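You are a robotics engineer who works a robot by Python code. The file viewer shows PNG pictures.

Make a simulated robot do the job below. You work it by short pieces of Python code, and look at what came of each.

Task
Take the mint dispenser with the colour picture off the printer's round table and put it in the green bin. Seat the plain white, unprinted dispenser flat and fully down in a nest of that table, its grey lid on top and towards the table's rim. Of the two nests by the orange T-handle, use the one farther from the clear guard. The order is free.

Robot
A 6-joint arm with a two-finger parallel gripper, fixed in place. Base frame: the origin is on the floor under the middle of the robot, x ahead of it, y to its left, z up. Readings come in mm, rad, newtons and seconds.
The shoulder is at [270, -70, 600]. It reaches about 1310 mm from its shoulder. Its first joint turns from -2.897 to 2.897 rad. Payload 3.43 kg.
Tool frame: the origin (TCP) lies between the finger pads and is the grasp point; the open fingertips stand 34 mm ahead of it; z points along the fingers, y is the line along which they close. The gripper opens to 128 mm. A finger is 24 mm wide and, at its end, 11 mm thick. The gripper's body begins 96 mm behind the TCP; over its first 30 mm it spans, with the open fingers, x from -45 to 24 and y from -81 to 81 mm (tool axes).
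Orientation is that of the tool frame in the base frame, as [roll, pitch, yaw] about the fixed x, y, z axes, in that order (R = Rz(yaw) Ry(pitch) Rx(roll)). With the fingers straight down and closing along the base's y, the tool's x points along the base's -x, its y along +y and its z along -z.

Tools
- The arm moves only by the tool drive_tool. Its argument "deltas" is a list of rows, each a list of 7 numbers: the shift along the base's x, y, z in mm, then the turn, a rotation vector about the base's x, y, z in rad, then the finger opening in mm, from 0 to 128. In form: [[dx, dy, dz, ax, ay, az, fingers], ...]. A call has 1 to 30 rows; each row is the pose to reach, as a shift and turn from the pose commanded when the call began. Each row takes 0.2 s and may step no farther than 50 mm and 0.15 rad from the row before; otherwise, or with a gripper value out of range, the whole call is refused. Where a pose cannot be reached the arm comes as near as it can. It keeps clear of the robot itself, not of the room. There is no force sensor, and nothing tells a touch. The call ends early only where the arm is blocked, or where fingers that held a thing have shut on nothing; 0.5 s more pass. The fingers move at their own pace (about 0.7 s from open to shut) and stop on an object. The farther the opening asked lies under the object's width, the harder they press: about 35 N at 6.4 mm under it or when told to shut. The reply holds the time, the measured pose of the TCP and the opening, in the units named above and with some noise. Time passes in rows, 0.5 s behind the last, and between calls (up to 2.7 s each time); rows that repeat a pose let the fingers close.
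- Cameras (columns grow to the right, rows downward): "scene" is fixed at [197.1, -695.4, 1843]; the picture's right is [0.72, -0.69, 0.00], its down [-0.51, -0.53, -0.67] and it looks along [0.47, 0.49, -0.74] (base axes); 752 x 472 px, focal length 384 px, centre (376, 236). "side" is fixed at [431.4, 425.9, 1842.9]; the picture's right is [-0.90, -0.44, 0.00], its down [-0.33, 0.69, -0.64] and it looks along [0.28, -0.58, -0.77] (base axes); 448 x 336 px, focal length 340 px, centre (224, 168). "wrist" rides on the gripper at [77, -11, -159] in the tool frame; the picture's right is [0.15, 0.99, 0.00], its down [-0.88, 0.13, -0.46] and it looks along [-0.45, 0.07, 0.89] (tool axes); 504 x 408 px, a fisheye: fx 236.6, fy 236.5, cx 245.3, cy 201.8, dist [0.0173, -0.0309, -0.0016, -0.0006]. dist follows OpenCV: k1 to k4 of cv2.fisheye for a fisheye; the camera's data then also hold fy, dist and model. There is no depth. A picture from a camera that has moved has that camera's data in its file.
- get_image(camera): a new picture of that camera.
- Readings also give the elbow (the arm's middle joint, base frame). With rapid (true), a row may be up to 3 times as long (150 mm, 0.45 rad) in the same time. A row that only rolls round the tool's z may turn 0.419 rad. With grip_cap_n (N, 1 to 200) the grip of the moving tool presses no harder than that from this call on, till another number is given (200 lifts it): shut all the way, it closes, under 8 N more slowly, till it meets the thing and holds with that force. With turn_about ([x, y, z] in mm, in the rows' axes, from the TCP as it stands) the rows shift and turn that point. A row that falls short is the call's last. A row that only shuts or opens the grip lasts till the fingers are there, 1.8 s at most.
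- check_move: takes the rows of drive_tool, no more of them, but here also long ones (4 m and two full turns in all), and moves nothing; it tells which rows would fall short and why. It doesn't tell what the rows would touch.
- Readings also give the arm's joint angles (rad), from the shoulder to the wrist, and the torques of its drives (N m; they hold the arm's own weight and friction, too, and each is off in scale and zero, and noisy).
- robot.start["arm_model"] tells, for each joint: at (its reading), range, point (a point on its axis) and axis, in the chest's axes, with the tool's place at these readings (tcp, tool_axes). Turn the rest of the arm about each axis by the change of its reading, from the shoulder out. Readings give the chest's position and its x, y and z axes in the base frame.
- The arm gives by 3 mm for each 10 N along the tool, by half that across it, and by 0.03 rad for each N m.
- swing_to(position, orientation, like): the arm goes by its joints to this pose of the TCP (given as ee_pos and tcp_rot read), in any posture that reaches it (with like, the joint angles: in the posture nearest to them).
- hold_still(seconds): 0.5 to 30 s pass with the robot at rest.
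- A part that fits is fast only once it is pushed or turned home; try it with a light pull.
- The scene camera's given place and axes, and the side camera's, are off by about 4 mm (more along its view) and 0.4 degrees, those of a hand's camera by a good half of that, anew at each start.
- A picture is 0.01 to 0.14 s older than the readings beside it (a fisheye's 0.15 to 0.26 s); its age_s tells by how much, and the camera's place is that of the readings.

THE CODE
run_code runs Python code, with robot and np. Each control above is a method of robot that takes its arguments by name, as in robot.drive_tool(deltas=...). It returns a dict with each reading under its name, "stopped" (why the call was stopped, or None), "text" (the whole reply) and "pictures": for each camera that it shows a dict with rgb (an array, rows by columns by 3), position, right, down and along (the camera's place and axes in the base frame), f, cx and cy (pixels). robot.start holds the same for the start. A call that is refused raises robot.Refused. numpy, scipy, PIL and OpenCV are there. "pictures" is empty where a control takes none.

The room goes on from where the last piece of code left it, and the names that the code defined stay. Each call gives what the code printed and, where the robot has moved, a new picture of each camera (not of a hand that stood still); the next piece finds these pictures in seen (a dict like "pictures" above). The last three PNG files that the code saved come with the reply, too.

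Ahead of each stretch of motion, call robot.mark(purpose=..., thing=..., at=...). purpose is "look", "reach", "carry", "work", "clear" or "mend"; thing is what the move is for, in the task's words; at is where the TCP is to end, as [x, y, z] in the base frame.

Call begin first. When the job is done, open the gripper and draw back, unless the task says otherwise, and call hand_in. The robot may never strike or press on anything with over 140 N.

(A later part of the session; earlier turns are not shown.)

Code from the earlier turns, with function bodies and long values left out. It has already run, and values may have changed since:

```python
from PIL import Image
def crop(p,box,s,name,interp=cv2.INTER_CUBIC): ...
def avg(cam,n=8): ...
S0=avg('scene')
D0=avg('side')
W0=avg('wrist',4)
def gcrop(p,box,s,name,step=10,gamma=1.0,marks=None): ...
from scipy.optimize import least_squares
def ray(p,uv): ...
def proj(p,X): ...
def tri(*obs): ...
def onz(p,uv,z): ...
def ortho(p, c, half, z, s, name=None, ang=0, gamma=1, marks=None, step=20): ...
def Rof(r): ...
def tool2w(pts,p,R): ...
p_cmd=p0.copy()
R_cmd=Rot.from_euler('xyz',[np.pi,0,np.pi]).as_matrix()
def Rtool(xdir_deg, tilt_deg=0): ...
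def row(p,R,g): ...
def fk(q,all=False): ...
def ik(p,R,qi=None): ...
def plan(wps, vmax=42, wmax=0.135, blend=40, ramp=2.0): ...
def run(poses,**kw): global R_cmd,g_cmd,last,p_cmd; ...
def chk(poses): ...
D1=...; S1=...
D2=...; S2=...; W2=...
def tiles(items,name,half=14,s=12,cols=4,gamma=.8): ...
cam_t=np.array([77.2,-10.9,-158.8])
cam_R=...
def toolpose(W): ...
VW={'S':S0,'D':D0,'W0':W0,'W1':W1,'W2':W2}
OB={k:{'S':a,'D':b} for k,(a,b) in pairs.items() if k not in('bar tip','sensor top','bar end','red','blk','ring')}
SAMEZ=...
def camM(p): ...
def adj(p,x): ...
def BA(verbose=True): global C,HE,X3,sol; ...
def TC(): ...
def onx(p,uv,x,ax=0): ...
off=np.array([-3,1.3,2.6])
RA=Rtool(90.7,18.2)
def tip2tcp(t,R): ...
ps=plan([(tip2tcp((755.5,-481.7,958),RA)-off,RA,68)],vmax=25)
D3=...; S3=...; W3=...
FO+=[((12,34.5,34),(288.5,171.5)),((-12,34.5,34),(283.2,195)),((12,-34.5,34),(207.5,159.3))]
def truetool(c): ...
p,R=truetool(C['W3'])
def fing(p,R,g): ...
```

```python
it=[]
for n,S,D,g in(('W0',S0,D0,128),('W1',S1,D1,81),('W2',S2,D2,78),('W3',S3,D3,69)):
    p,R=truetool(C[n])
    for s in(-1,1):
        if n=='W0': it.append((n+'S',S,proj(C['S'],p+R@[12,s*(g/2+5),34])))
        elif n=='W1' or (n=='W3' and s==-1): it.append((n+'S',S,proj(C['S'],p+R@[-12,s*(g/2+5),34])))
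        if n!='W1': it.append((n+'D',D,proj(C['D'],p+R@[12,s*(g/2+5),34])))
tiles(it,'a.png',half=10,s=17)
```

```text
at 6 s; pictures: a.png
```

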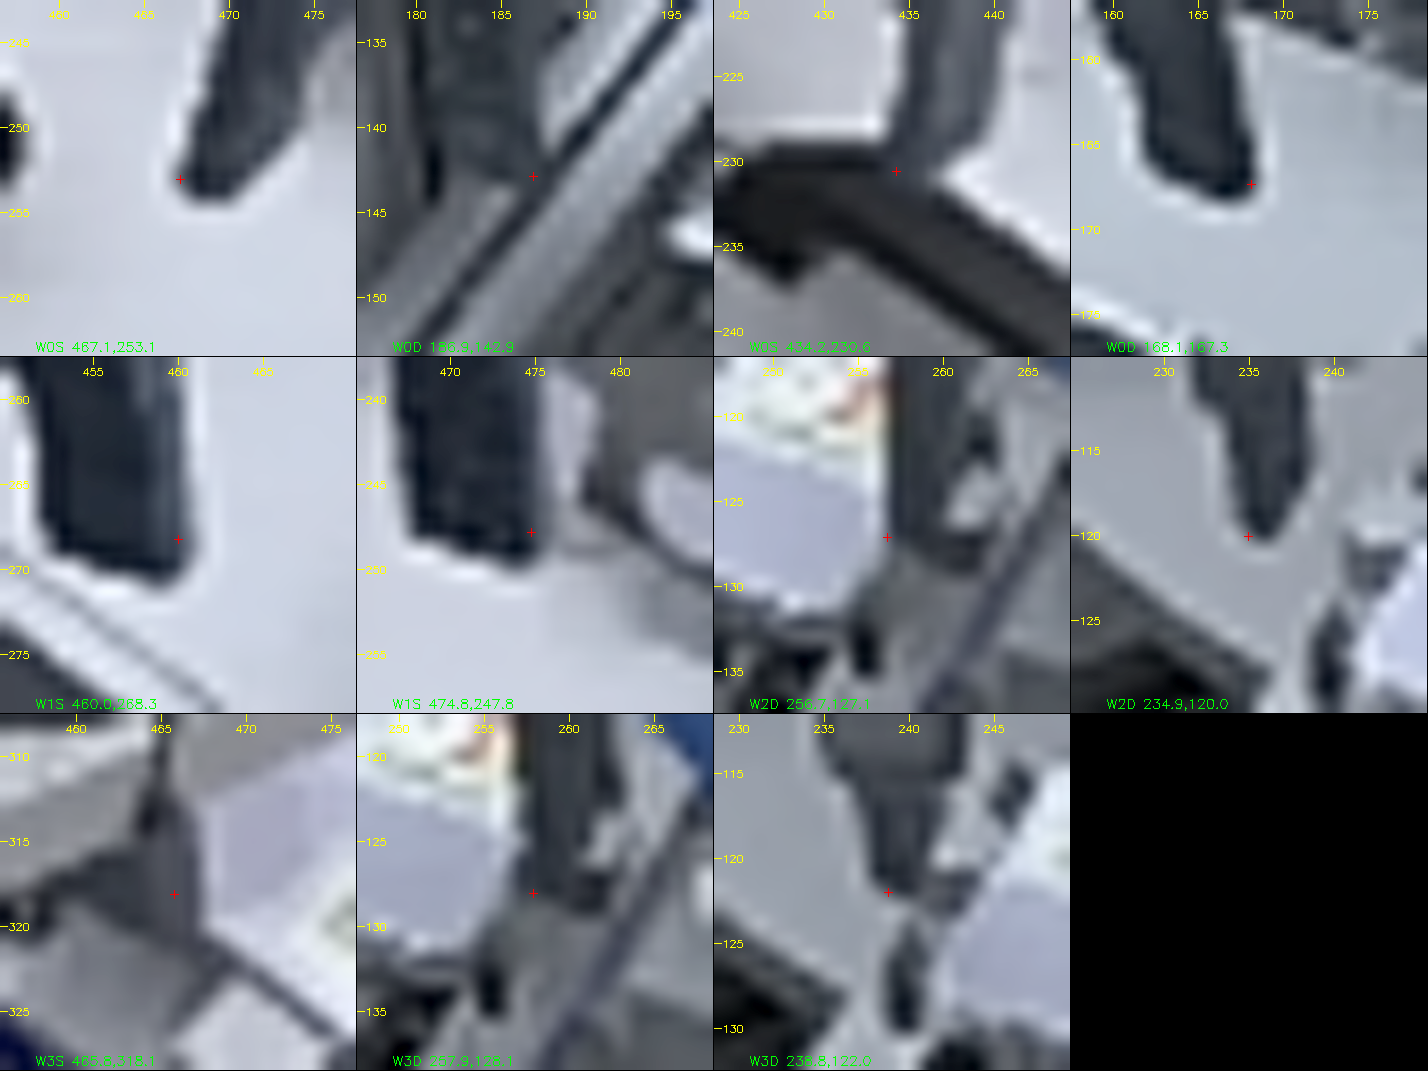

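```python
TO=[('W0','S',(12,-69,34),(468.3,254.1)),('W0','D',(12,69,34),(167.8,167.7)),('W1','S',(-12,-45.5,34),(460.2,269.8)),('W1','S',(-12,45.5,34),(475,249.1)),
('W2','D',(12,44,34),(235.5,120.3)),('W3','S',(-12,-39.5,34),(466.5,319.9)),('W3','D',(12,39.5,34),(239.2,122.3)),('W3','D',(12,-39.5,34),(258.5,128.3))]
def BA(verbose=True,extra=None):
    global C,X3,HE,sol,DG
    ws=[k for k in VW if k[0]=='W'];names=list(OB)
    X0=np.array([X3[k] if k in X3 else tri(*[(C.get(c,adj(VW[c],HE)),uv) for c,uv in OB[k].items()])[0] for k in names])
    n0=18+6*len(ws)
    def cams(x):
        C={'S':adj(VW['S'],x[:6]),'D':adj(VW['D'],x[6:12])}
        for i,w in enumerate(ws): C[w]=adj(VW[w],x[12:18]+x[18+6*i:24+6*i])
        return C
    Tc=dict(W0);Tc['position']=cam_t;Tc['right'],Tc['down'],Tc['along']=cam_R.T
    idx={c:[i for i,k in enumerate(names) if c in OB[k]] for c in VW};uvs={c:np.array([OB[names[i]][c] for i in idx[c]]) for c in VW}
    Fa=np.array([a for a,b in FO],float);Fb=np.array([b for a,b in FO])
    def fr(x,C):
        T_=adj(Tc,x[12:18]);A=Fa.copy();A[:,1]+=np.sign(A[:,1])*x[-1];o=[]
        MT=camM(T_)
        for w,c,a,uv in TO:
            R=np.stack([C[w]['right'],C[w]['down'],C[w]['along']],1)@MT.T;p=C[w]['position']-R@T_['position']
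            o.append(proj(C[c],p+R@np.array(a,float))-uv)
        return (proj(T_,A)-Fb).ravel(),np.ravel(o)
    def f(x):
        C=cams(x);X=x[n0:-1].reshape(-1,3);r=[]
        for c in VW:
            if idx[c]: r.append(((proj(C[c],X[idx[c]])-uvs[c])/.25).ravel())
        a,b=fr(x,C);r+=[a/.5,b/.35,[x[-1]/1.]]
        r.append(x[:12]/np.tile([4,4,8,7,7,7],2));r.append(x[12:18]/np.array([2,2,4,4,4,4]));r.append(x[18:n0]/np.tile([.6,.6,.6,1.5,1.5,1.5],len(ws)))
        for g in SAMEZ:
            z=np.array([X[names.index(k),2] for k in g]);r.append((z-z.mean())/.3)
        if extra: r.append(extra(dict(zip(names,X))))
        return np.concatenate(r)
    sol=least_squares(f,np.r_[np.zeros(n0),X0.ravel(),0],loss='soft_l1',f_scale=2.5)
    x=sol.x;C=cams(x);X3=dict(zip(names,x[n0:-1].reshape(-1,3)));HE=x[12:18];DG=x[-1]
    sd=np.sqrt(np.diag(np.linalg.inv(sol.jac.T@sol.jac)))
    print('rms',np.sqrt(np.mean(sol.fun**2)),'dg',DG);print(x[:n0].reshape(-1,6));print('HE sd',sd[12:18]);print('finger res',*fr(x,C))
    for i,k in enumerate(names):
        if verbose is True or (verbose and any(c in OB[k] for c in verbose)): print(k,X3[k],'sd',sd[n0+3*i:n0+3*i+3],{c:np.round(proj(C[c],X3[k])-uv,1).tolist() for c,uv in OB[k].items()})
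BA(['W3','W2'])
p,R=truetool(C['W3']);print('tip',p+34*R[:,2])
zp=X3['A oL'][2]
Image.fromarray(np.hstack([ortho(C['W3'],(757,-495),(55,70),z,5,step=10) for z in(zp,X3['bL1'][2],X3['daisy'][2])])).save('a.png')
```

```text
rms 0.6968604561954901 dg 1.15432087578955
[[-0.6  2.2 -1.7  0.7  1.1  2.9]
 [ 0.1  1.9 -9.4 -4.7  3.5 -2.1]
 [-0.7  1.5  0.5 -4.8 -2.5 -2.2]
 [ 0.4 -0.2 -0.5  0.5  1.6  0.7]
 [ 0.3  0.7  0.6 -3.9 -0.9 -0.1]
 [ 0.5 -1.  -0.2  3.1  0.8 -0.6]
 [-0.5  0.4  0.2 -0.5 -0.4 -0.3]]
HE sd [0.4 0.4 0.7 2.  2.  1.6]
finger res [ 0.  -0.1 -0.1  0.1  0.3 -0.3 -0.3  0.2 -0.2  0.2 -0.2 -0.5 -0.6  0.6  0.1 -0.5 -0.3  0.4 -0.4  0. ] [-0.8 -0.1  0.2  0.1  0.5 -0.1  0.5  0.1 -0.4  0.1 -0.  -0.1 -0.2 -0.  -0.4  0.1]
s1 [1059.2 -413.1  865.1] sd [1.  0.8 1.1] {'S': [-0.1, 0.1], 'D': [-0.0, -0.2], 'W1': [0.0, -0.0], 'W2': [0.0, -0.0]}
s2 [1131.5 -413.   865.1] sd [1.2 0.9 1.1] {'S': [-0.1, -0.5], 'D': [0.1, 0.2], 'W1': [0.1, 0.1], 'W2': [-0.3, 0.1]}
s3 [1131.4 -485.1  865.2] sd [1.2 1.  1.1] {'S': [0.0, 0.1], 'D': [-0.1, -0.2], 'W1': [0.0, -0.5], 'W2': [-0.0, 0.2]}
s4 [1059.  -485.3  865.1] sd [1.  0.9 1. ] {'S': [0.0, 0.2], 'D': [0.0, 0.1], 'W1': [-0.1, -0.0], 'W2': [0.2, -0.0], 'W0': [-0.1, 0.1]}
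pc1 [1043.7 -398.   863. ] sd [1.2 0.8 1.4] {'S': [0.2, -0.7], 'D': [-0.1, -0.0], 'W1': [-0.1, 0.1], 'W2': [-0.3, -0.1]}
bolt [ 572.8 -392.6  708. ] sd [1.  0.9 1.6] {'S': [0.0, 0.1], 'W1': [-0.3, -0.1], 'W2': [0.3, -0.0]}
lug [1147.9 -298.7  742. ] sd [2.3 0.9 2.8] {'S': [-0.2, 0.2], 'W0': [0.3, 0.0], 'W1': [-0.1, 0.2], 'W2': [-0.0, 0.2]}
A oL [ 707.3 -433.2  923.2] sd [0.5 0.6 0.8] {'W1': [0.0, 0.0], 'W2': [-0.2, 0.1], 'D': [-0.2, -0.0], 'W3': [0.1, -0.1]}
A oL2 [ 729.7 -432.6  923.2] sd [0.5 0.6 0.8] {'W1': [-0.2, -0.1], 'W2': [0.2, 0.1], 'D': [0.4, 0.2], 'W3': [0.1, -0.0]}
A m1 [ 746.4 -436.6  923.2] sd [0.5 0.6 0.8] {'W1': [0.0, 0.2], 'W2': [0.2, 0.1], 'W3': [-0.2, -0.2]}
A m2 [ 763.6 -436.   923.1] sd [0.5 0.6 0.8] {'W1': [-0.3, 0.2], 'W2': [-0.1, -0.2], 'W3': [0.2, 0.0]}
A oR2 [ 779.8 -431.7  923.3] sd [0.5 0.6 0.8] {'W1': [0.5, 0.4], 'W2': [-0.0, -0.1], 'S': [-0.3, 0.2], 'D': [0.3, -0.1], 'W3': [-0.2, -0.1]}
A oR [ 802.2 -431.4  923.2] sd [0.5 0.6 0.8] {'W2': [0.1, -0.0], 'S': [-0.4, 0.2], 'D': [0.3, -0.0], 'W3': [0.0, 0.1]}
A iR [ 804.5 -560.9  923.3] sd [0.6 0.9 0.8] {'W1': [0.2, -0.0], 'W2': [-0.0, -0.0], 'S': [-0.3, 0.3], 'W3': [-0.0, 0.1]}
A iL [ 709.4 -563.1  923.3] sd [0.7 0.9 0.8] {'W2': [-0.0, -0.1], 'S': [0.1, 0.0]}
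bL1 [ 709.5 -500.2  941.6] sd [0.6 0.7 0.8] {'W1': [0.2, -0.1], 'W2': [-0.1, 0.1], 'S': [0.0, -0.0]}
bL2 [ 726.5 -499.2  941.5] sd [0.5 0.7 0.8] {'W2': [-0.0, 0.0], 'S': [-0.5, -0.0], 'W3': [0.1, 0.1]}
bL3 [ 709.5 -518.2  941.5] sd [0.6 0.8 0.8] {'W1': [-0.2, 0.0], 'W2': [0.0, -0.1], 'S': [0.2, -0.1]}
bR1 [ 802.8 -498.2  941.6] sd [0.5 0.7 0.8] {'W2': [0.1, 0.1], 'S': [-0.2, 0.1]}
bR2 [ 802.7 -516.4  941.7] sd [0.6 0.8 0.8] {'W2': [0.1, -0.1], 'S': [0.1, 0.3]}
daisy [ 763.5 -521.9  945.4] sd [0.5 0.8 0.9] {'W2': [-0.0, 0.1], 'S': [-0.1, 0.1], 'D': [-0.1, 0.2], 'W3': [0.1, -0.0]}
Adot [ 755.2 -470.8  947.7] sd [0.5 1.  1.3] {'W1': [0.1, 0.4], 'W2': [-0.1, -0.4], 'W3': [-0.0, 0.1]}
ring [ 643.4 -411.  1035.8] sd [0.7 0.6 0.7] {'S': [0.2, -0.2], 'D': [-0.1, 0.1], 'W1': [0.1, -0.4], 'W2': [-0.1, 0.3]}
barend [ 595.  -446.5 1038.7] sd [0.9 0.7 0.8] {'S': [0.2, 0.0], 'W1': [-0.1, -0.1], 'W2': [0.0, 0.0]}
pc4 [1043.1 -500.4  864.4] sd [1.1 1.  1.2] {'W0': [-0.1, -0.1], 'W2': [0.1, -0.3], 'S': [0.5, -0.2]}
pinL [ 722.5 -463.   954.6] sd [0.5 1.  1.3] {'W1': [0.0, -0.1], 'W2': [-0.0, -0.3], 'W3': [0.0, 0.3]}
pinR [ 790.4 -467.4  946.4] sd [1.1 2.7 3.9] {'W2': [0.3, 0.1], 'W3': [-0.3, -0.2], 'D': [-0.0, -0.3]}
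tip [ 756.5 -481.3  958. ]
at 6 s; pictures: a.png
```

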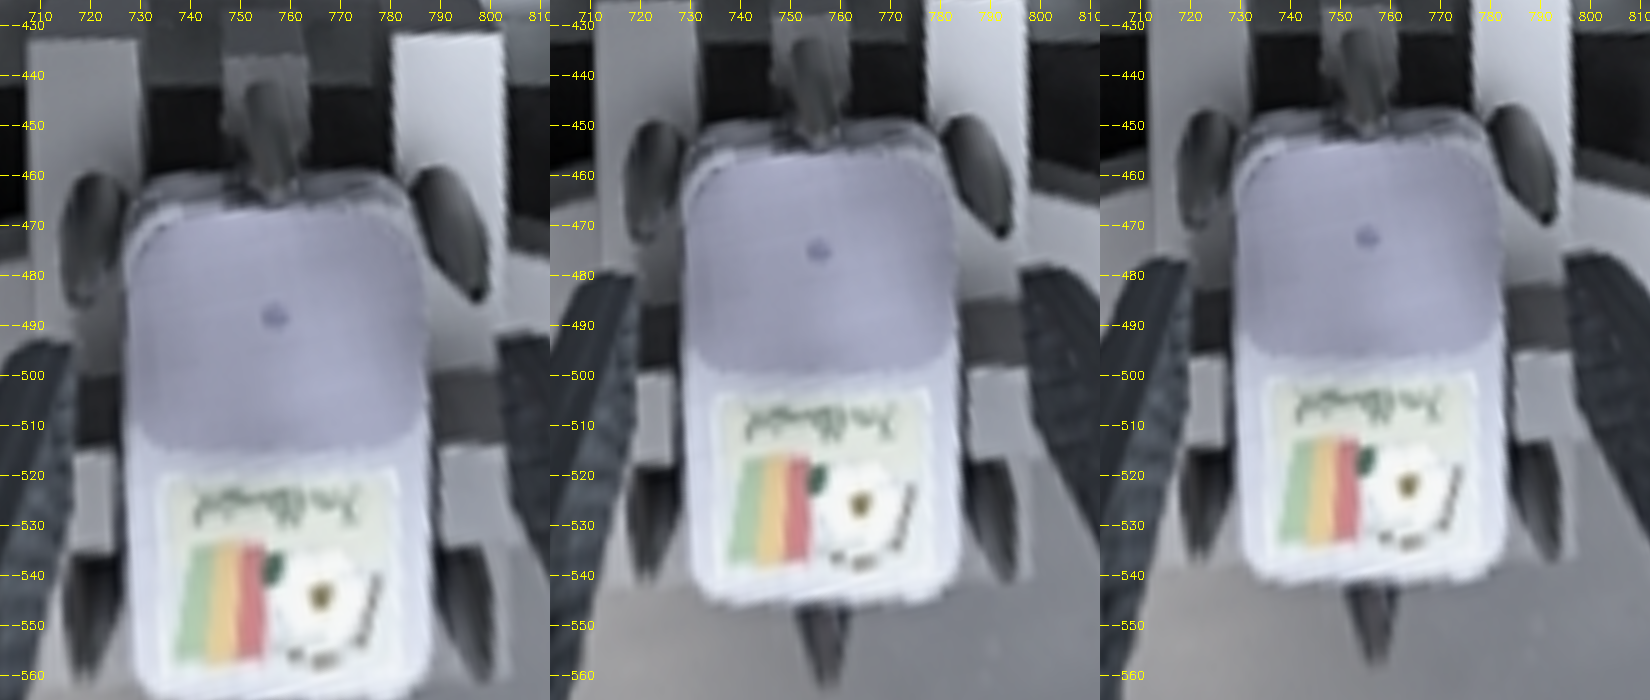

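```python
tipnow=p+34*R[:,2]
tgt=p_cmd+np.array([755.7,-486.3,936.8])-tipnow
ps=plan([(tgt,RA,68)],vmax=12,ramp=1.5)
ps+=[(tgt,RA,0)]
robot.mark(purpose='reach',thing='mint dispenser with the colour picture',at=[float(v) for v in tgt])
run(ps,grip_cap_n=20)
r4=last;W4=avg('wrist');S4=avg('scene');D4=avg('side')
c4=adj(W4,HE);p,R=truetool(c4);print('tip',p+34*R[:,2],p-p_cmd)
gcrop(W4,(175,80,320,240),8,'a.png',gamma=.9,step=5,marks=[proj(c4,X3[k]) for k in('daisy','Adot','A oL','A oR','A oR2','pinL')])
gcrop(S4,(420,250,510,355),11,'b.png',step=5)
```

```text
time_s: 8.8
ee_pos: [756.3, -475.9, 970.5]
tcp_rot: [-3.14, 0.31, 1.589]
gripper_width: 53.5
joint angles: [0.597, 0.091, 0.0, 1.478, -0.258, 1.395, 0.983]
joint torques: [2.11, -32.98, 1.6, -16.71, -1.81, -0.42, -0.23]
elbow: [350.7, -123.9, 1167.4]
joints allow a turn about the tool's z of: [1.92, -4.014]
chest position: [271.0, -0.2, 598.0]
chest axes: [[1.0, 0.0, -0.0016], [0.0, 1.0, 0.0012], [0.0016, -0.0012, 1.0]]
cmd [ 757.5 -477.4  966.5] err [-1.2  1.5  4. ] rot err mrad [7.6 1.6 5.5]
tip [ 755.4 -485.9  937.8] [-2.2  1.8  3.6]
at 9 s; pictures: scene, wrist, side, a.png, b.png
```

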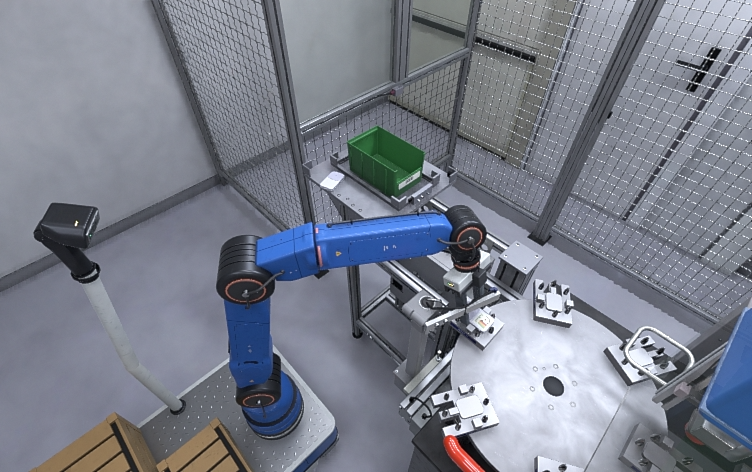

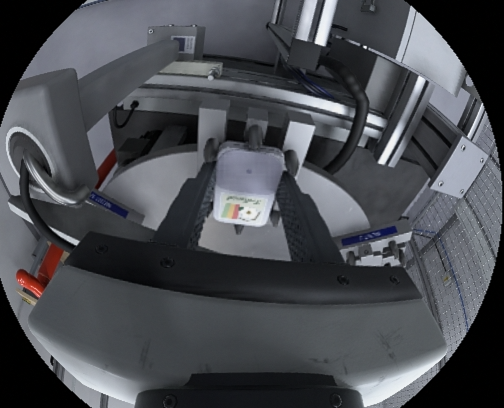

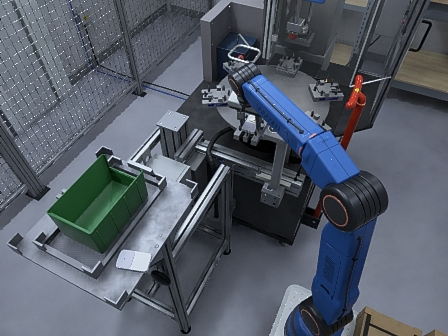

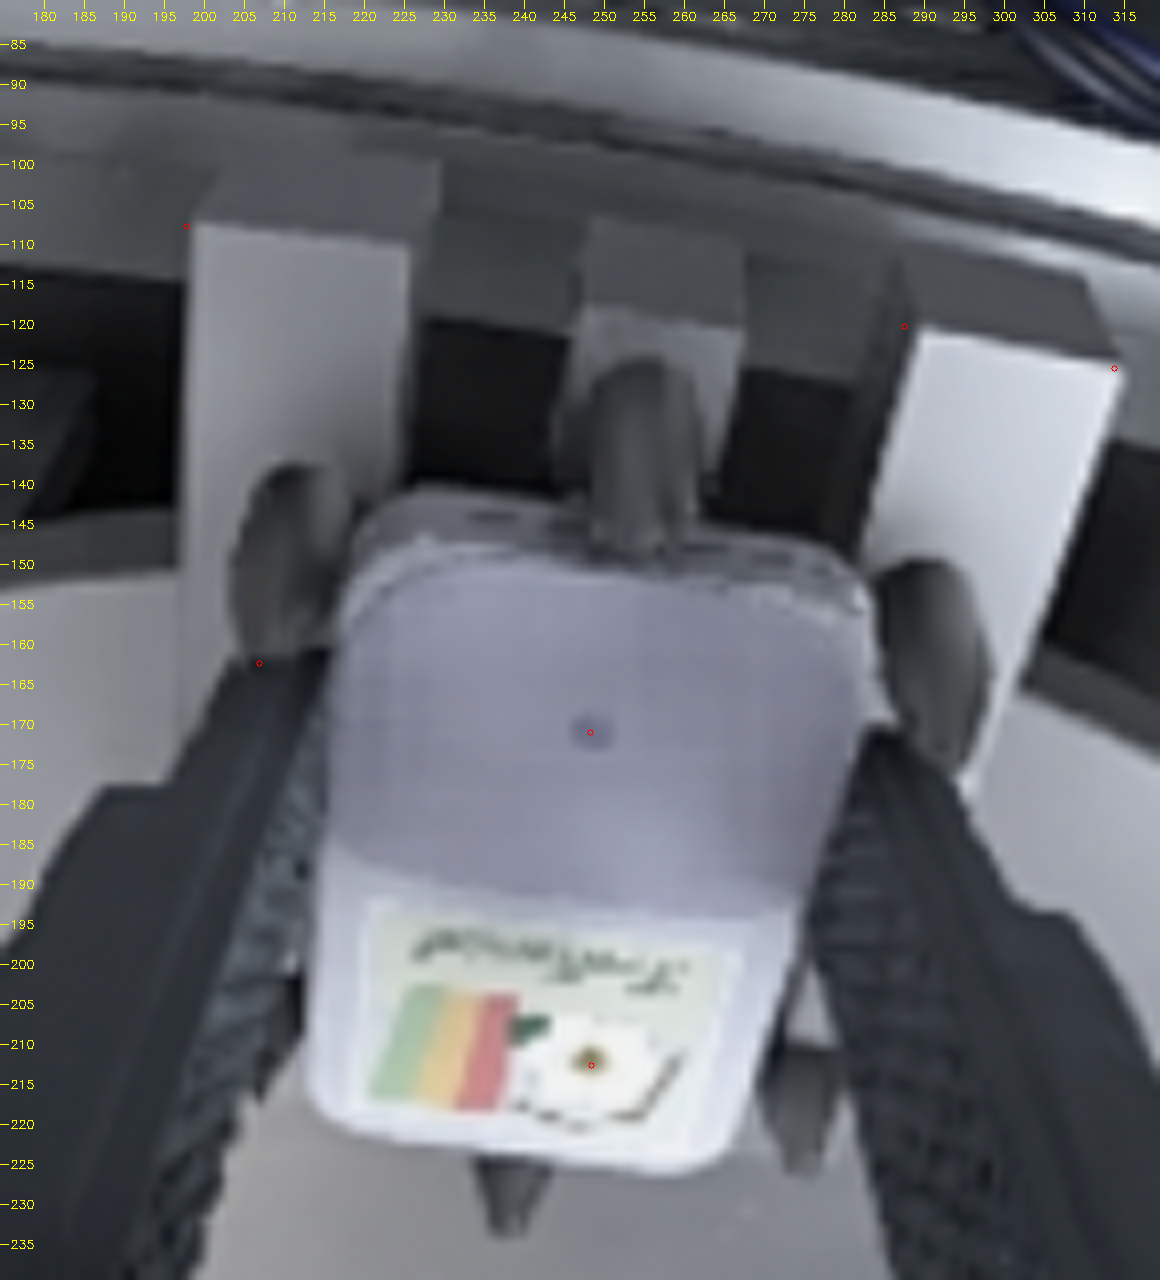

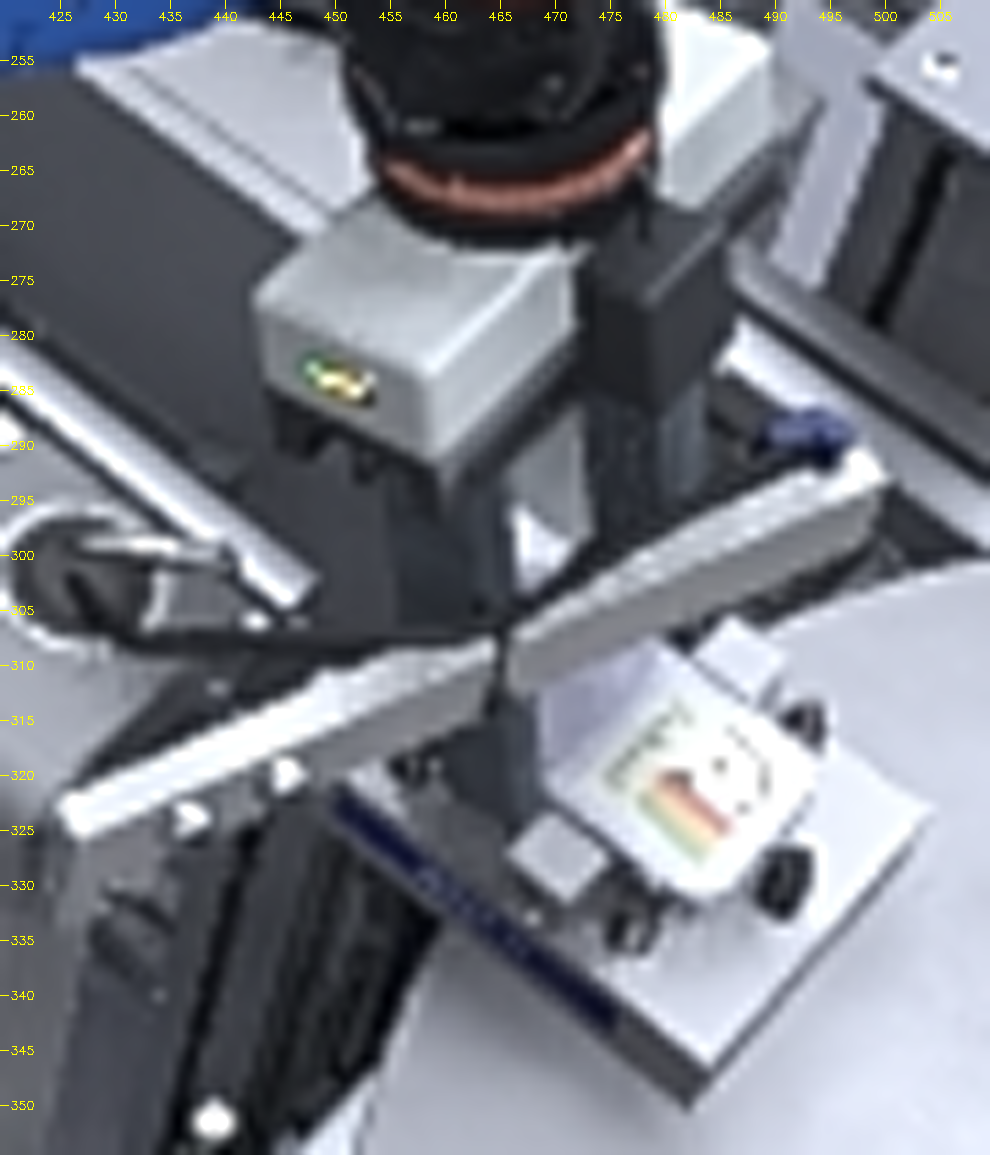

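```python
for k in X3:
    if k.startswith('bin') or k in('lid dot','screw','hole') or k.startswith('nest'): print(k,X3[k])
gcrop(S4,(335,115,455,210),11,'a.png',gamma=.7)
print('lip',tri((C['S'],(421,166.8)),(C['D'],(108.7,166.3))))
for z in(955,960,965): print(z,onz(C['S'],(377,153.3),z),onz(C['D'],(111.7,179.8),z))
for t,R in [((980,-100,1065),Rtool(175,16)),((980,60,1065),Rtool(180,15)),((988,60,970),Rtool(180,14)),((975,80,1105),Rtool(185,14)),((915,130,1105),Rtool(190,12)),((860,165,1100),Rtool(195,8)),((838,178,1060),Rtool(199,0))]:
    print(t,np.round(ik(tip2tcp(t,R),R),2).tolist())
```

```text
hole [ 759.8 -736.9  898.9]
lid dot [846.3 185.7 975.3]
screw [793.4 110.5 960.4]
bin c1 [ 916.   198.1 1076.9]
bin c2 [1062.6  198.3 1076.9]
bin c3 [1063.2  -33.8 1077.1]
bin c4 [ 916.   -34.9 1076.9]
bin b1 [920.4 195.1 954.2]
nest c in-left [ 629.8 -610.5  923.1]
nest c out-left [ 516.8 -548.1  923.2]
nest c out-left2 [ 506.3 -567.7  923.3]
nest c out-right1 [ 480.8 -611.8  923.2]
lip (array([1053.7,  -32.9, 1021.6]), array([ 0.2, -0.2,  0.2,  0.2]))
955 [1062.8  196.5  955. ] [1059.5  -28.2  955. ]
960 [1057.9  191.4  960. ] [1056.   -25.6  960. ]
965 [1053.   186.4  965. ] [1052.5  -23.1  965. ]
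(980, -100, 1065) [0.04, 0.25, 0.0, 1.01, -0.01, 1.61, 0.05]
(980, 60, 1065) [-0.2, 0.29, 0.0, 0.95, -0.05, 1.65, 0.19]
(988, 60, 970) [-0.2, 0.25, 0.0, 1.2, -0.05, 1.45, 0.2]
(975, 80, 1105) [-0.22, 0.35, 0.0, 0.76, -0.03, 1.79, 0.12]
(915, 130, 1105) [-0.31, 0.26, 0.0, 0.88, -0.03, 1.79, 0.13]
(860, 165, 1100) [-0.39, 0.21, 0.0, 0.96, -0.02, 1.84, 0.12]
(838, 178, 1060) [-0.41, 0.23, 0.0, 1.02, -0.0, 1.89, 0.08]
at 9 s; pictures: a.png
```

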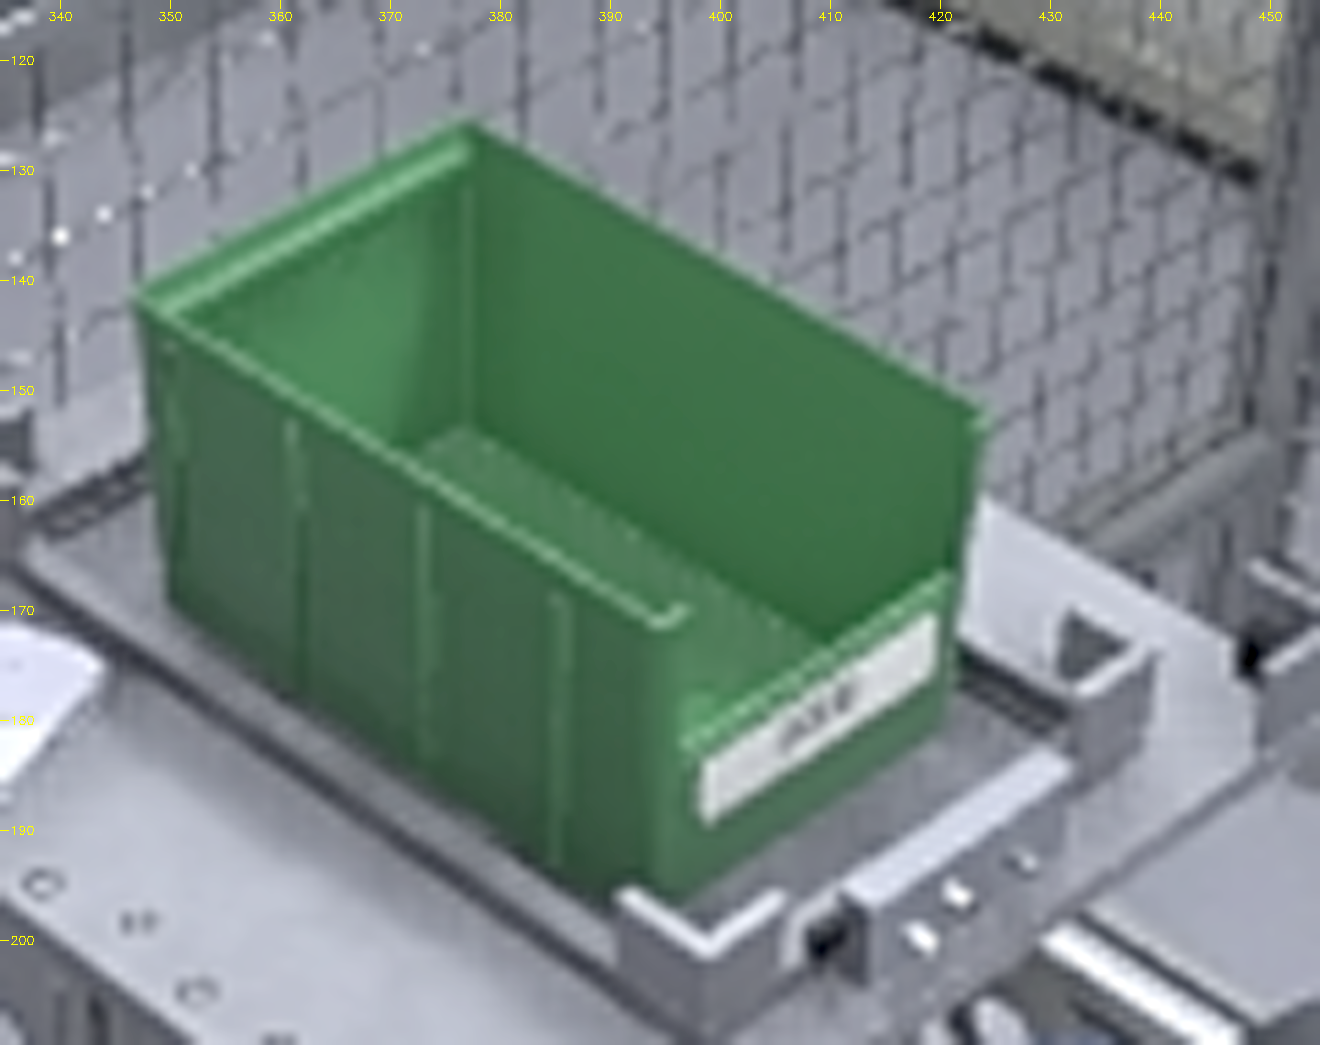

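```python
off=np.array([-1.8,1.8,2.8])
robot.mark(purpose='carry',thing='mint dispenser with the colour picture',at=[980,60,1002])
t0=p_cmd+34*R_cmd[:,2]
def tp(d,az,ln,g=0):
    R=Rtool(az,ln);return (tip2tcp(t0+d,R),R,g)
ps=[tp([0,0,4],90.7,18.2),tp([0,0,12],90.7,18.4),tp([0,1,21],90.7,19.3),tp([0,3,29],90.7,20.5),tp([0,8,34],90.7,20.5),tp([2,22,37],90.7,20.3),tp([7,45,40],91,20),tp([15,70,45],93,19.5),tp([20,85,49],95,19)]
if chk(ps):
    run(ps)
```

```text
9 every row is in reach
time_s: 11.0
ee_pos: [776.1, -391.4, 1017.7]
tcp_rot: [-3.138, 0.333, 1.658]
gripper_width: 53.2
joint angles: [0.445, 0.044, 0.0, 1.438, -0.29, 1.491, 1.04]
joint torques: [0.31, -30.88, 0.76, -17.4, -0.52, -0.1, -0.17]
elbow: [333.7, -99.4, 1170.4]
joints allow a turn about the tool's z of: [1.92, -4.014]
chest position: [270.9, -0.3, 598.0]
chest axes: [[1.0, -0.0002, -0.0016], [0.0002, 1.0, 0.0012], [0.0016, -0.0012, 1.0]]
cmd [ 776.7 -392.  1015.4] err [-0.6  0.6  2.3] rot err mrad [-1.7  3.3 -1.2]
at 11 s; pictures: scene, wrist, side
```

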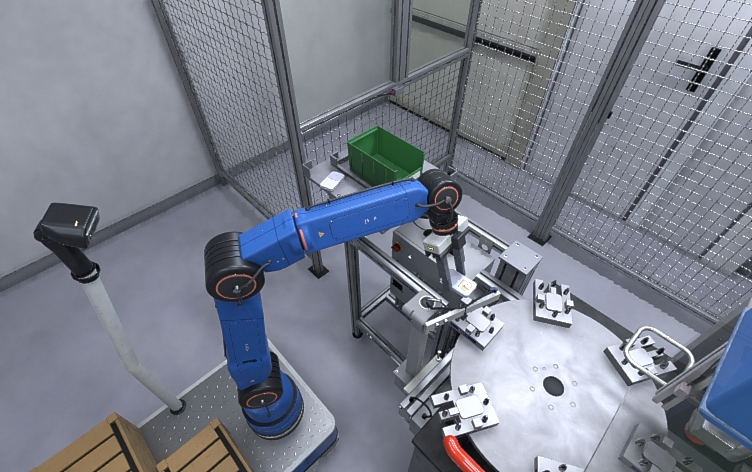

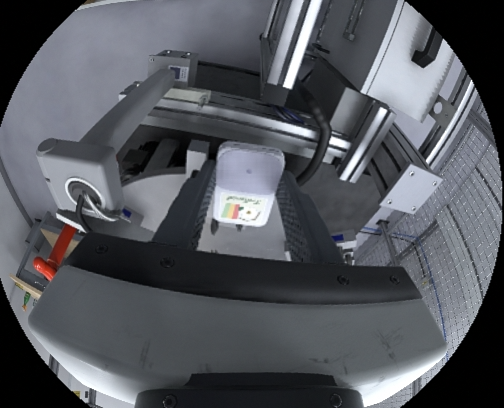

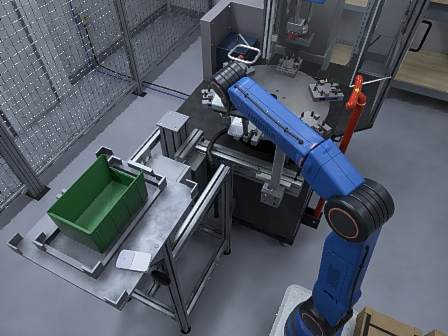

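```python
r5=last;W5=avg('wrist');S5=avg('scene');D5=avg('side')
off=np.array([-1.3,1.2,2.4])
def wp(t,az,ln,g):
    R=Rtool(az,ln);return (tip2tcp(t,R)-off,R,g)
ps=plan([wp((980,-120,1060),178,16,0),wp((982,55,1062),180,15,0),wp((987,62,985),180,15,0)],blend=45)
ps+=[wp((987,62,975),180,15,0),wp((987,62,970.5),180,15,0)]
for w in ps: print(w[0]+34*w[1][:,2],end=' ')
if chk(ps):
    run(ps)
    r6=last;W6=avg('wrist');S6=avg('scene');D6=avg('side')
    gcrop(W6,(0,0,504,408),3,'a.png',step=20,gamma=.8)
    gcrop(D6,(20,120,180,290),7,'b.png',gamma=.7)
```

```text
[ 782.5 -396.7  984.9] [ 796.9 -377.8  990.1] [ 816.1 -352.5  996.9] [ 835.2 -326.9 1003.7] [ 854.2 -301.2 1010.5] [ 873.  -275.4 1017.3] [ 891.8 -249.5 1024.1] [ 910.4 -223.4 1031. ] [ 928.8 -197.3 1037.8] [ 947.1 -171.1 1044.6] [ 964.9 -144.7 1051.4] [ 977.2 -113.5 1056.1] [ 981.8  -75.7 1058.1] [ 982.3  -34.3 1058.6] [ 982.8    7.1 1059.1] [ 983.7   40.1 1050.2] [ 985.6   56.8 1023.4] [987.6  59.9 992.9] [988.3  60.8 982.6] [988.3  60.8 972.6] [988.3  60.8 968.1] 21 every row is in reach
time_s: 16.1
ee_pos: [978.0, 62.3, 1000.9]
tcp_rot: [-3.142, 0.259, 3.138]
gripper_width: 53.2
joint angles: [-0.202, 0.232, 0.0, 1.223, -0.052, 1.429, 0.206]
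joint torques: [-0.19, -40.69, 1.78, -17.05, -0.29, -0.34, -0.16]
elbow: [442.3, -33.4, 1148.8]
joints allow a turn about the tool's z of: [2.793, -3.142]
chest position: [271.2, -0.4, 599.5]
chest axes: [[1.0, 0.0, -0.0018], [0.0, 1.0, 0.0004], [0.0018, -0.0004, 1.0]]
cmd [ 979.5   60.8 1000.9] err [-1.5  1.5 -0. ] rot err mrad [ 0.4  2.8 -3.5]
at 16 s; pictures: scene, wrist, side, a.png, b.png
```

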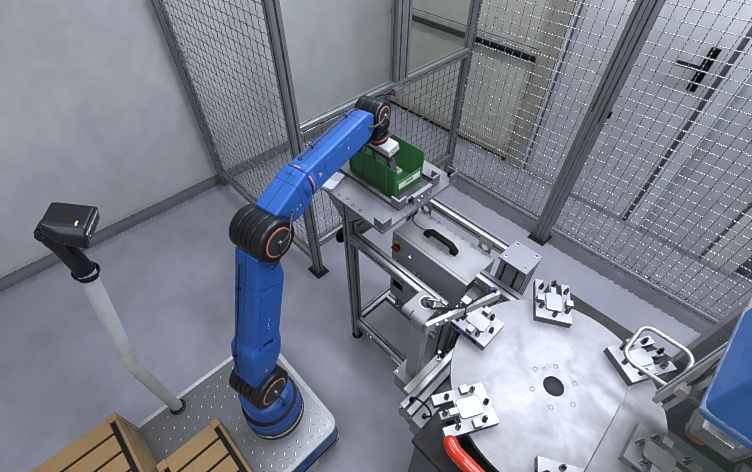

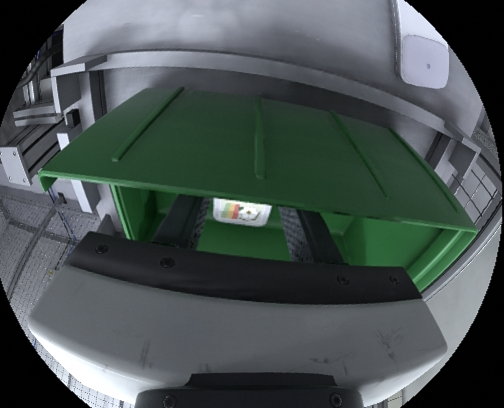

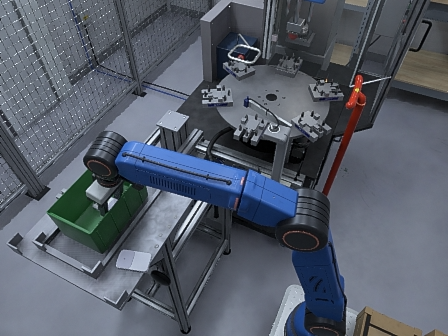

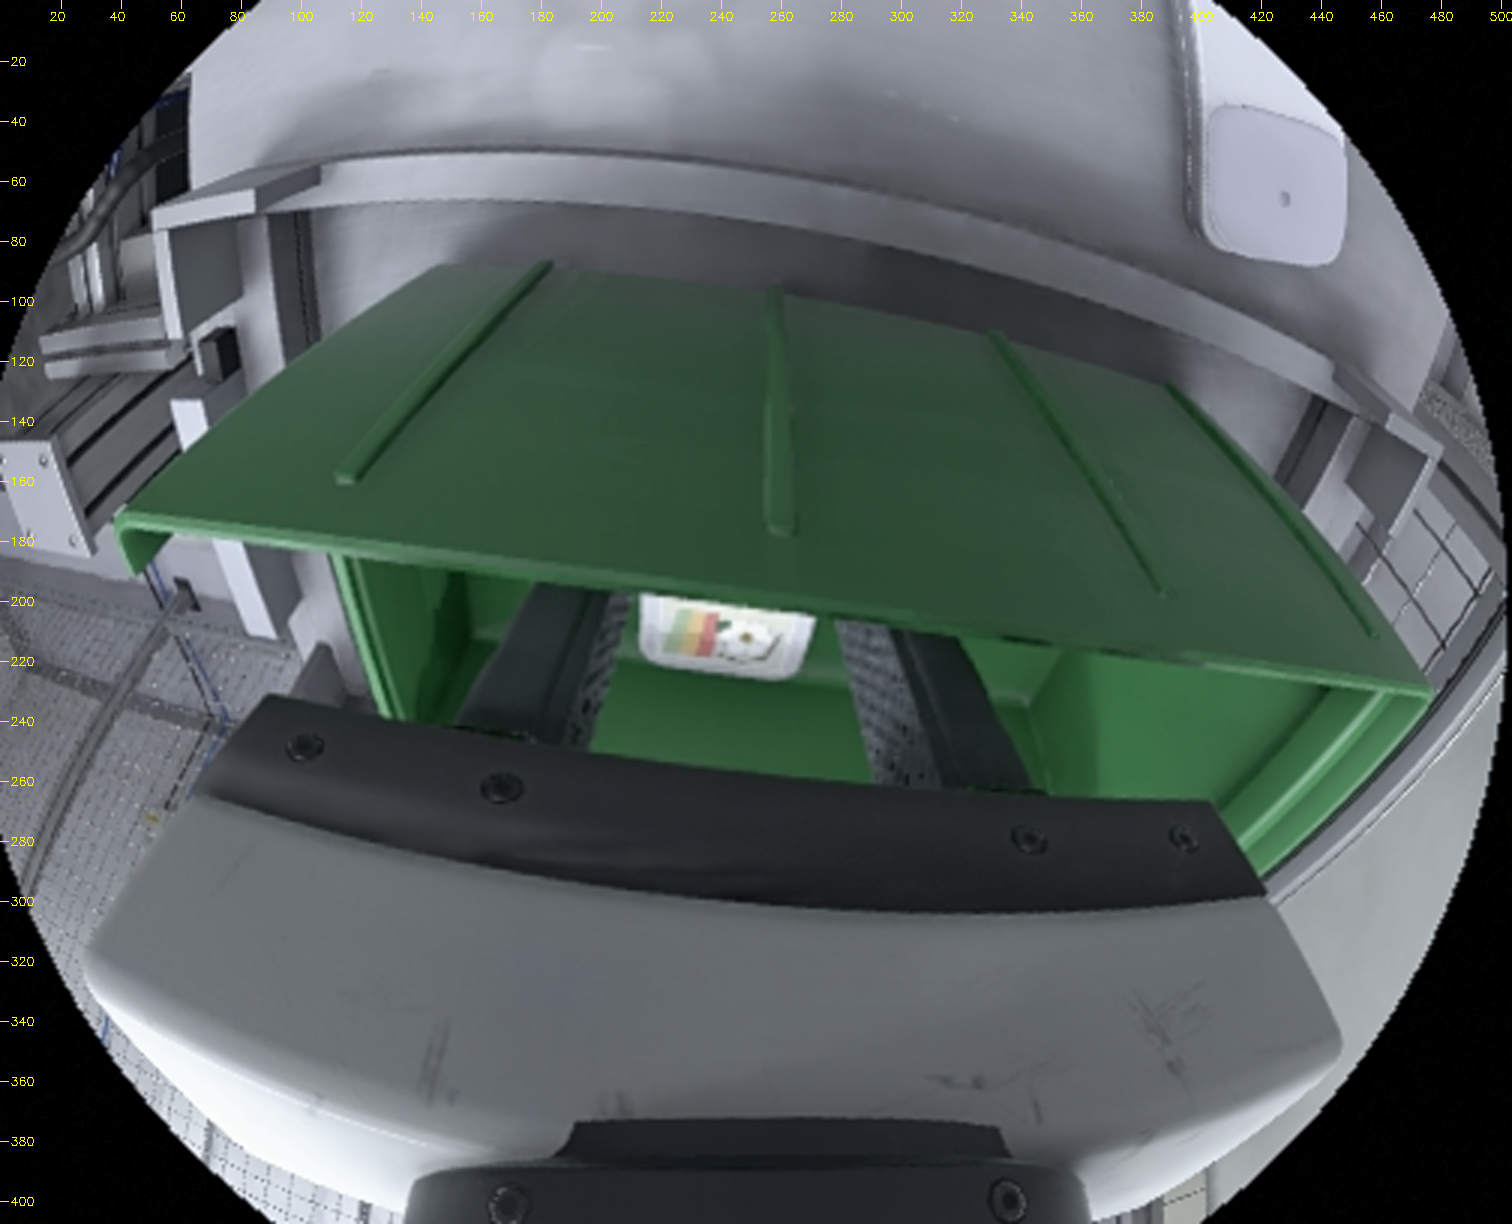

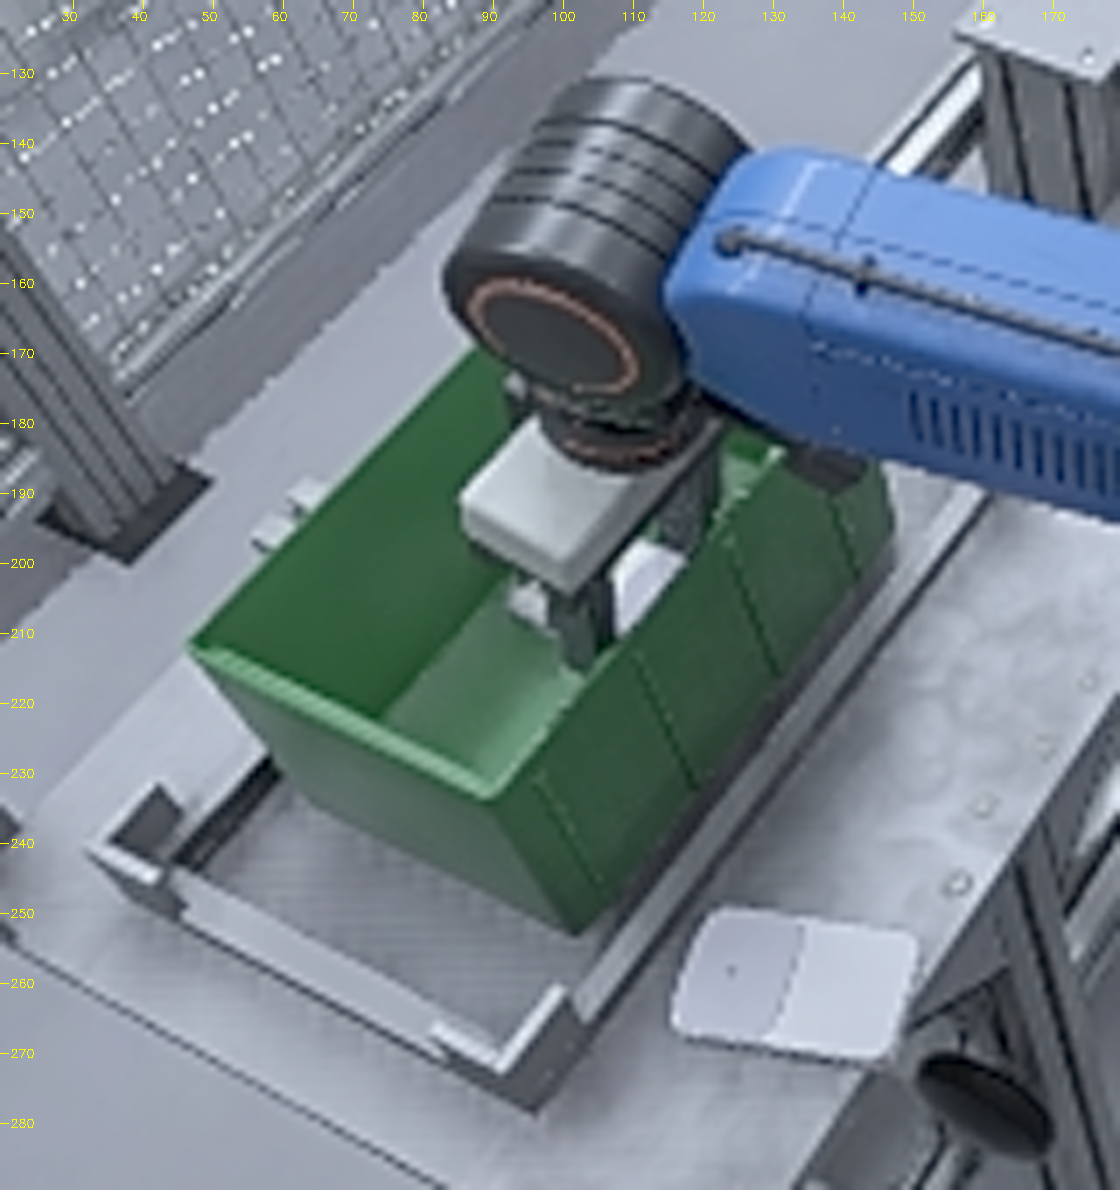

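```python
VW['W6']=W6;VW['W4']=W4
OB['lid dot']['W6']=(427.8,65.9);OB['bin c1']['W6']=(477.5,229.5);OB['bin c4']['W6']=(37,170.5)
for k,uv in {'A oL':(198.3,107.2),'A oL2':(225.8,110.3),'A m1':(246.8,117.7),'A m2':(267.7,120.7),'A oR2':(288.7,120.2),'A oR':(315,125.6)}.items(): OB[k]['W4']=uv
OB['s1']['W6']=(14,153.3);OB['s2']['W6']=(23.7,180)
BA(['W6','W4'])
c=X3['lid dot']+[-23,-8,0]
Image.fromarray(np.hstack([ortho(C[k],c,60,X3['lid dot'][2]-.5,5,step=10,ang=np.radians(19)) for k in('S','D','W6')])).save('a.png')
print(c)
```

```text
rms 0.6928878677355483 dg 1.0489365763996024
[[-0.9  2.6  2.5  0.8  2.2  2.8]
 [-1.3  2.3 -6.5 -4.1  4.4 -1.8]
 [-0.8  1.3  1.  -5.3 -2.2 -2.4]
 [ 0.2 -0.3 -0.6  0.7  0.9  0.8]
 [ 0.3  0.7  0.6 -3.9 -1.1  0.2]
 [ 0.7 -1.  -0.3  3.1  0.6 -0.1]
 [-0.2  0.3 -0.  -0.4 -0.3  0.1]
 [ 0.2  0.1 -0.1 -0.1  1.1 -0.7]
 [-0.3 -0.1  0.5 -0.1 -0.2 -0.6]]
HE sd [0.4 0.4 0.6 1.9 1.6 1.3]
finger res [-0.  -0.2 -0.1  0.1  0.4 -0.3 -0.2  0.3 -0.2  0.1 -0.2 -0.5 -0.6  0.6  0.1 -0.5 -0.4  0.4 -0.3 -0. ] [-0.8 -0.1  0.2  0.2  0.5 -0.1  0.5  0.  -0.4  0.1 -0.  -0.1 -0.2 -0.  -0.3  0.1]
lid dot [848.1 184.1 973.2] sd [0.8 0.9 1.1] {'S': [0.2, 0.2], 'D': [-0.1, 0.0], 'W6': [0.1, -0.0]}
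bin c1 [ 916.6  196.8 1076. ] sd [0.8 1.  0.8] {'S': [-0.0, -0.4], 'D': [0.1, -0.0], 'W6': [-0.0, -0.0]}
bin c4 [ 916.4  -35.7 1076. ] sd [0.7 0.7 0.8] {'S': [-0.2, 0.1], 'D': [-0.1, -0.2], 'W6': [-0.0, 0.0]}
s1 [1058.8 -413.1  865.6] sd [0.8 0.7 0.9] {'S': [-0.1, 0.1], 'D': [-0.0, -0.2], 'W1': [0.1, -0.0], 'W2': [0.1, -0.0], 'W6': [-0.1, -0.1]}
s2 [1130.4 -413.   865.7] sd [1.  0.8 0.9] {'S': [-0.2, -0.5], 'D': [0.1, 0.2], 'W1': [-0.1, 0.1], 'W2': [-0.3, 0.1], 'W6': [0.2, 0.1]}
A oL [ 707.6 -432.9  923.6] sd [0.4 0.5 0.8] {'W1': [-0.0, 0.0], 'W2': [-0.3, 0.0], 'D': [-0.2, -0.1], 'W3': [0.1, -0.2], 'W4': [0.1, 0.1]}
A oL2 [ 729.9 -432.4  923.6] sd [0.4 0.5 0.8] {'W1': [-0.3, -0.1], 'W2': [0.1, 0.1], 'D': [0.4, 0.2], 'W3': [-0.0, -0.0], 'W4': [0.3, -0.0]}
A m1 [ 746.7 -436.2  923.7] sd [0.4 0.5 0.8] {'W1': [0.1, 0.2], 'W2': [0.3, 0.0], 'W3': [-0.0, -0.2], 'W4': [-0.3, 0.1]}
A m2 [ 763.7 -435.7  923.5] sd [0.4 0.5 0.8] {'W1': [-0.3, 0.2], 'W2': [-0.1, -0.2], 'W3': [0.2, -0.0], 'W4': [0.0, 0.0]}
A oR2 [ 779.9 -431.5  923.8] sd [0.4 0.5 0.7] {'W1': [0.6, 0.4], 'W2': [0.0, -0.1], 'S': [-0.3, 0.1], 'D': [0.3, -0.1], 'W3': [-0.1, -0.1], 'W4': [-0.1, -0.1]}
A oR [ 802.4 -431.2  923.7] sd [0.4 0.5 0.7] {'W2': [0.2, 0.0], 'S': [-0.4, 0.1], 'D': [0.3, -0.1], 'W3': [0.1, 0.2], 'W4': [-0.0, -0.1]}
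[825.1 176.1 973.2]
at 16 s; pictures: a.png
```

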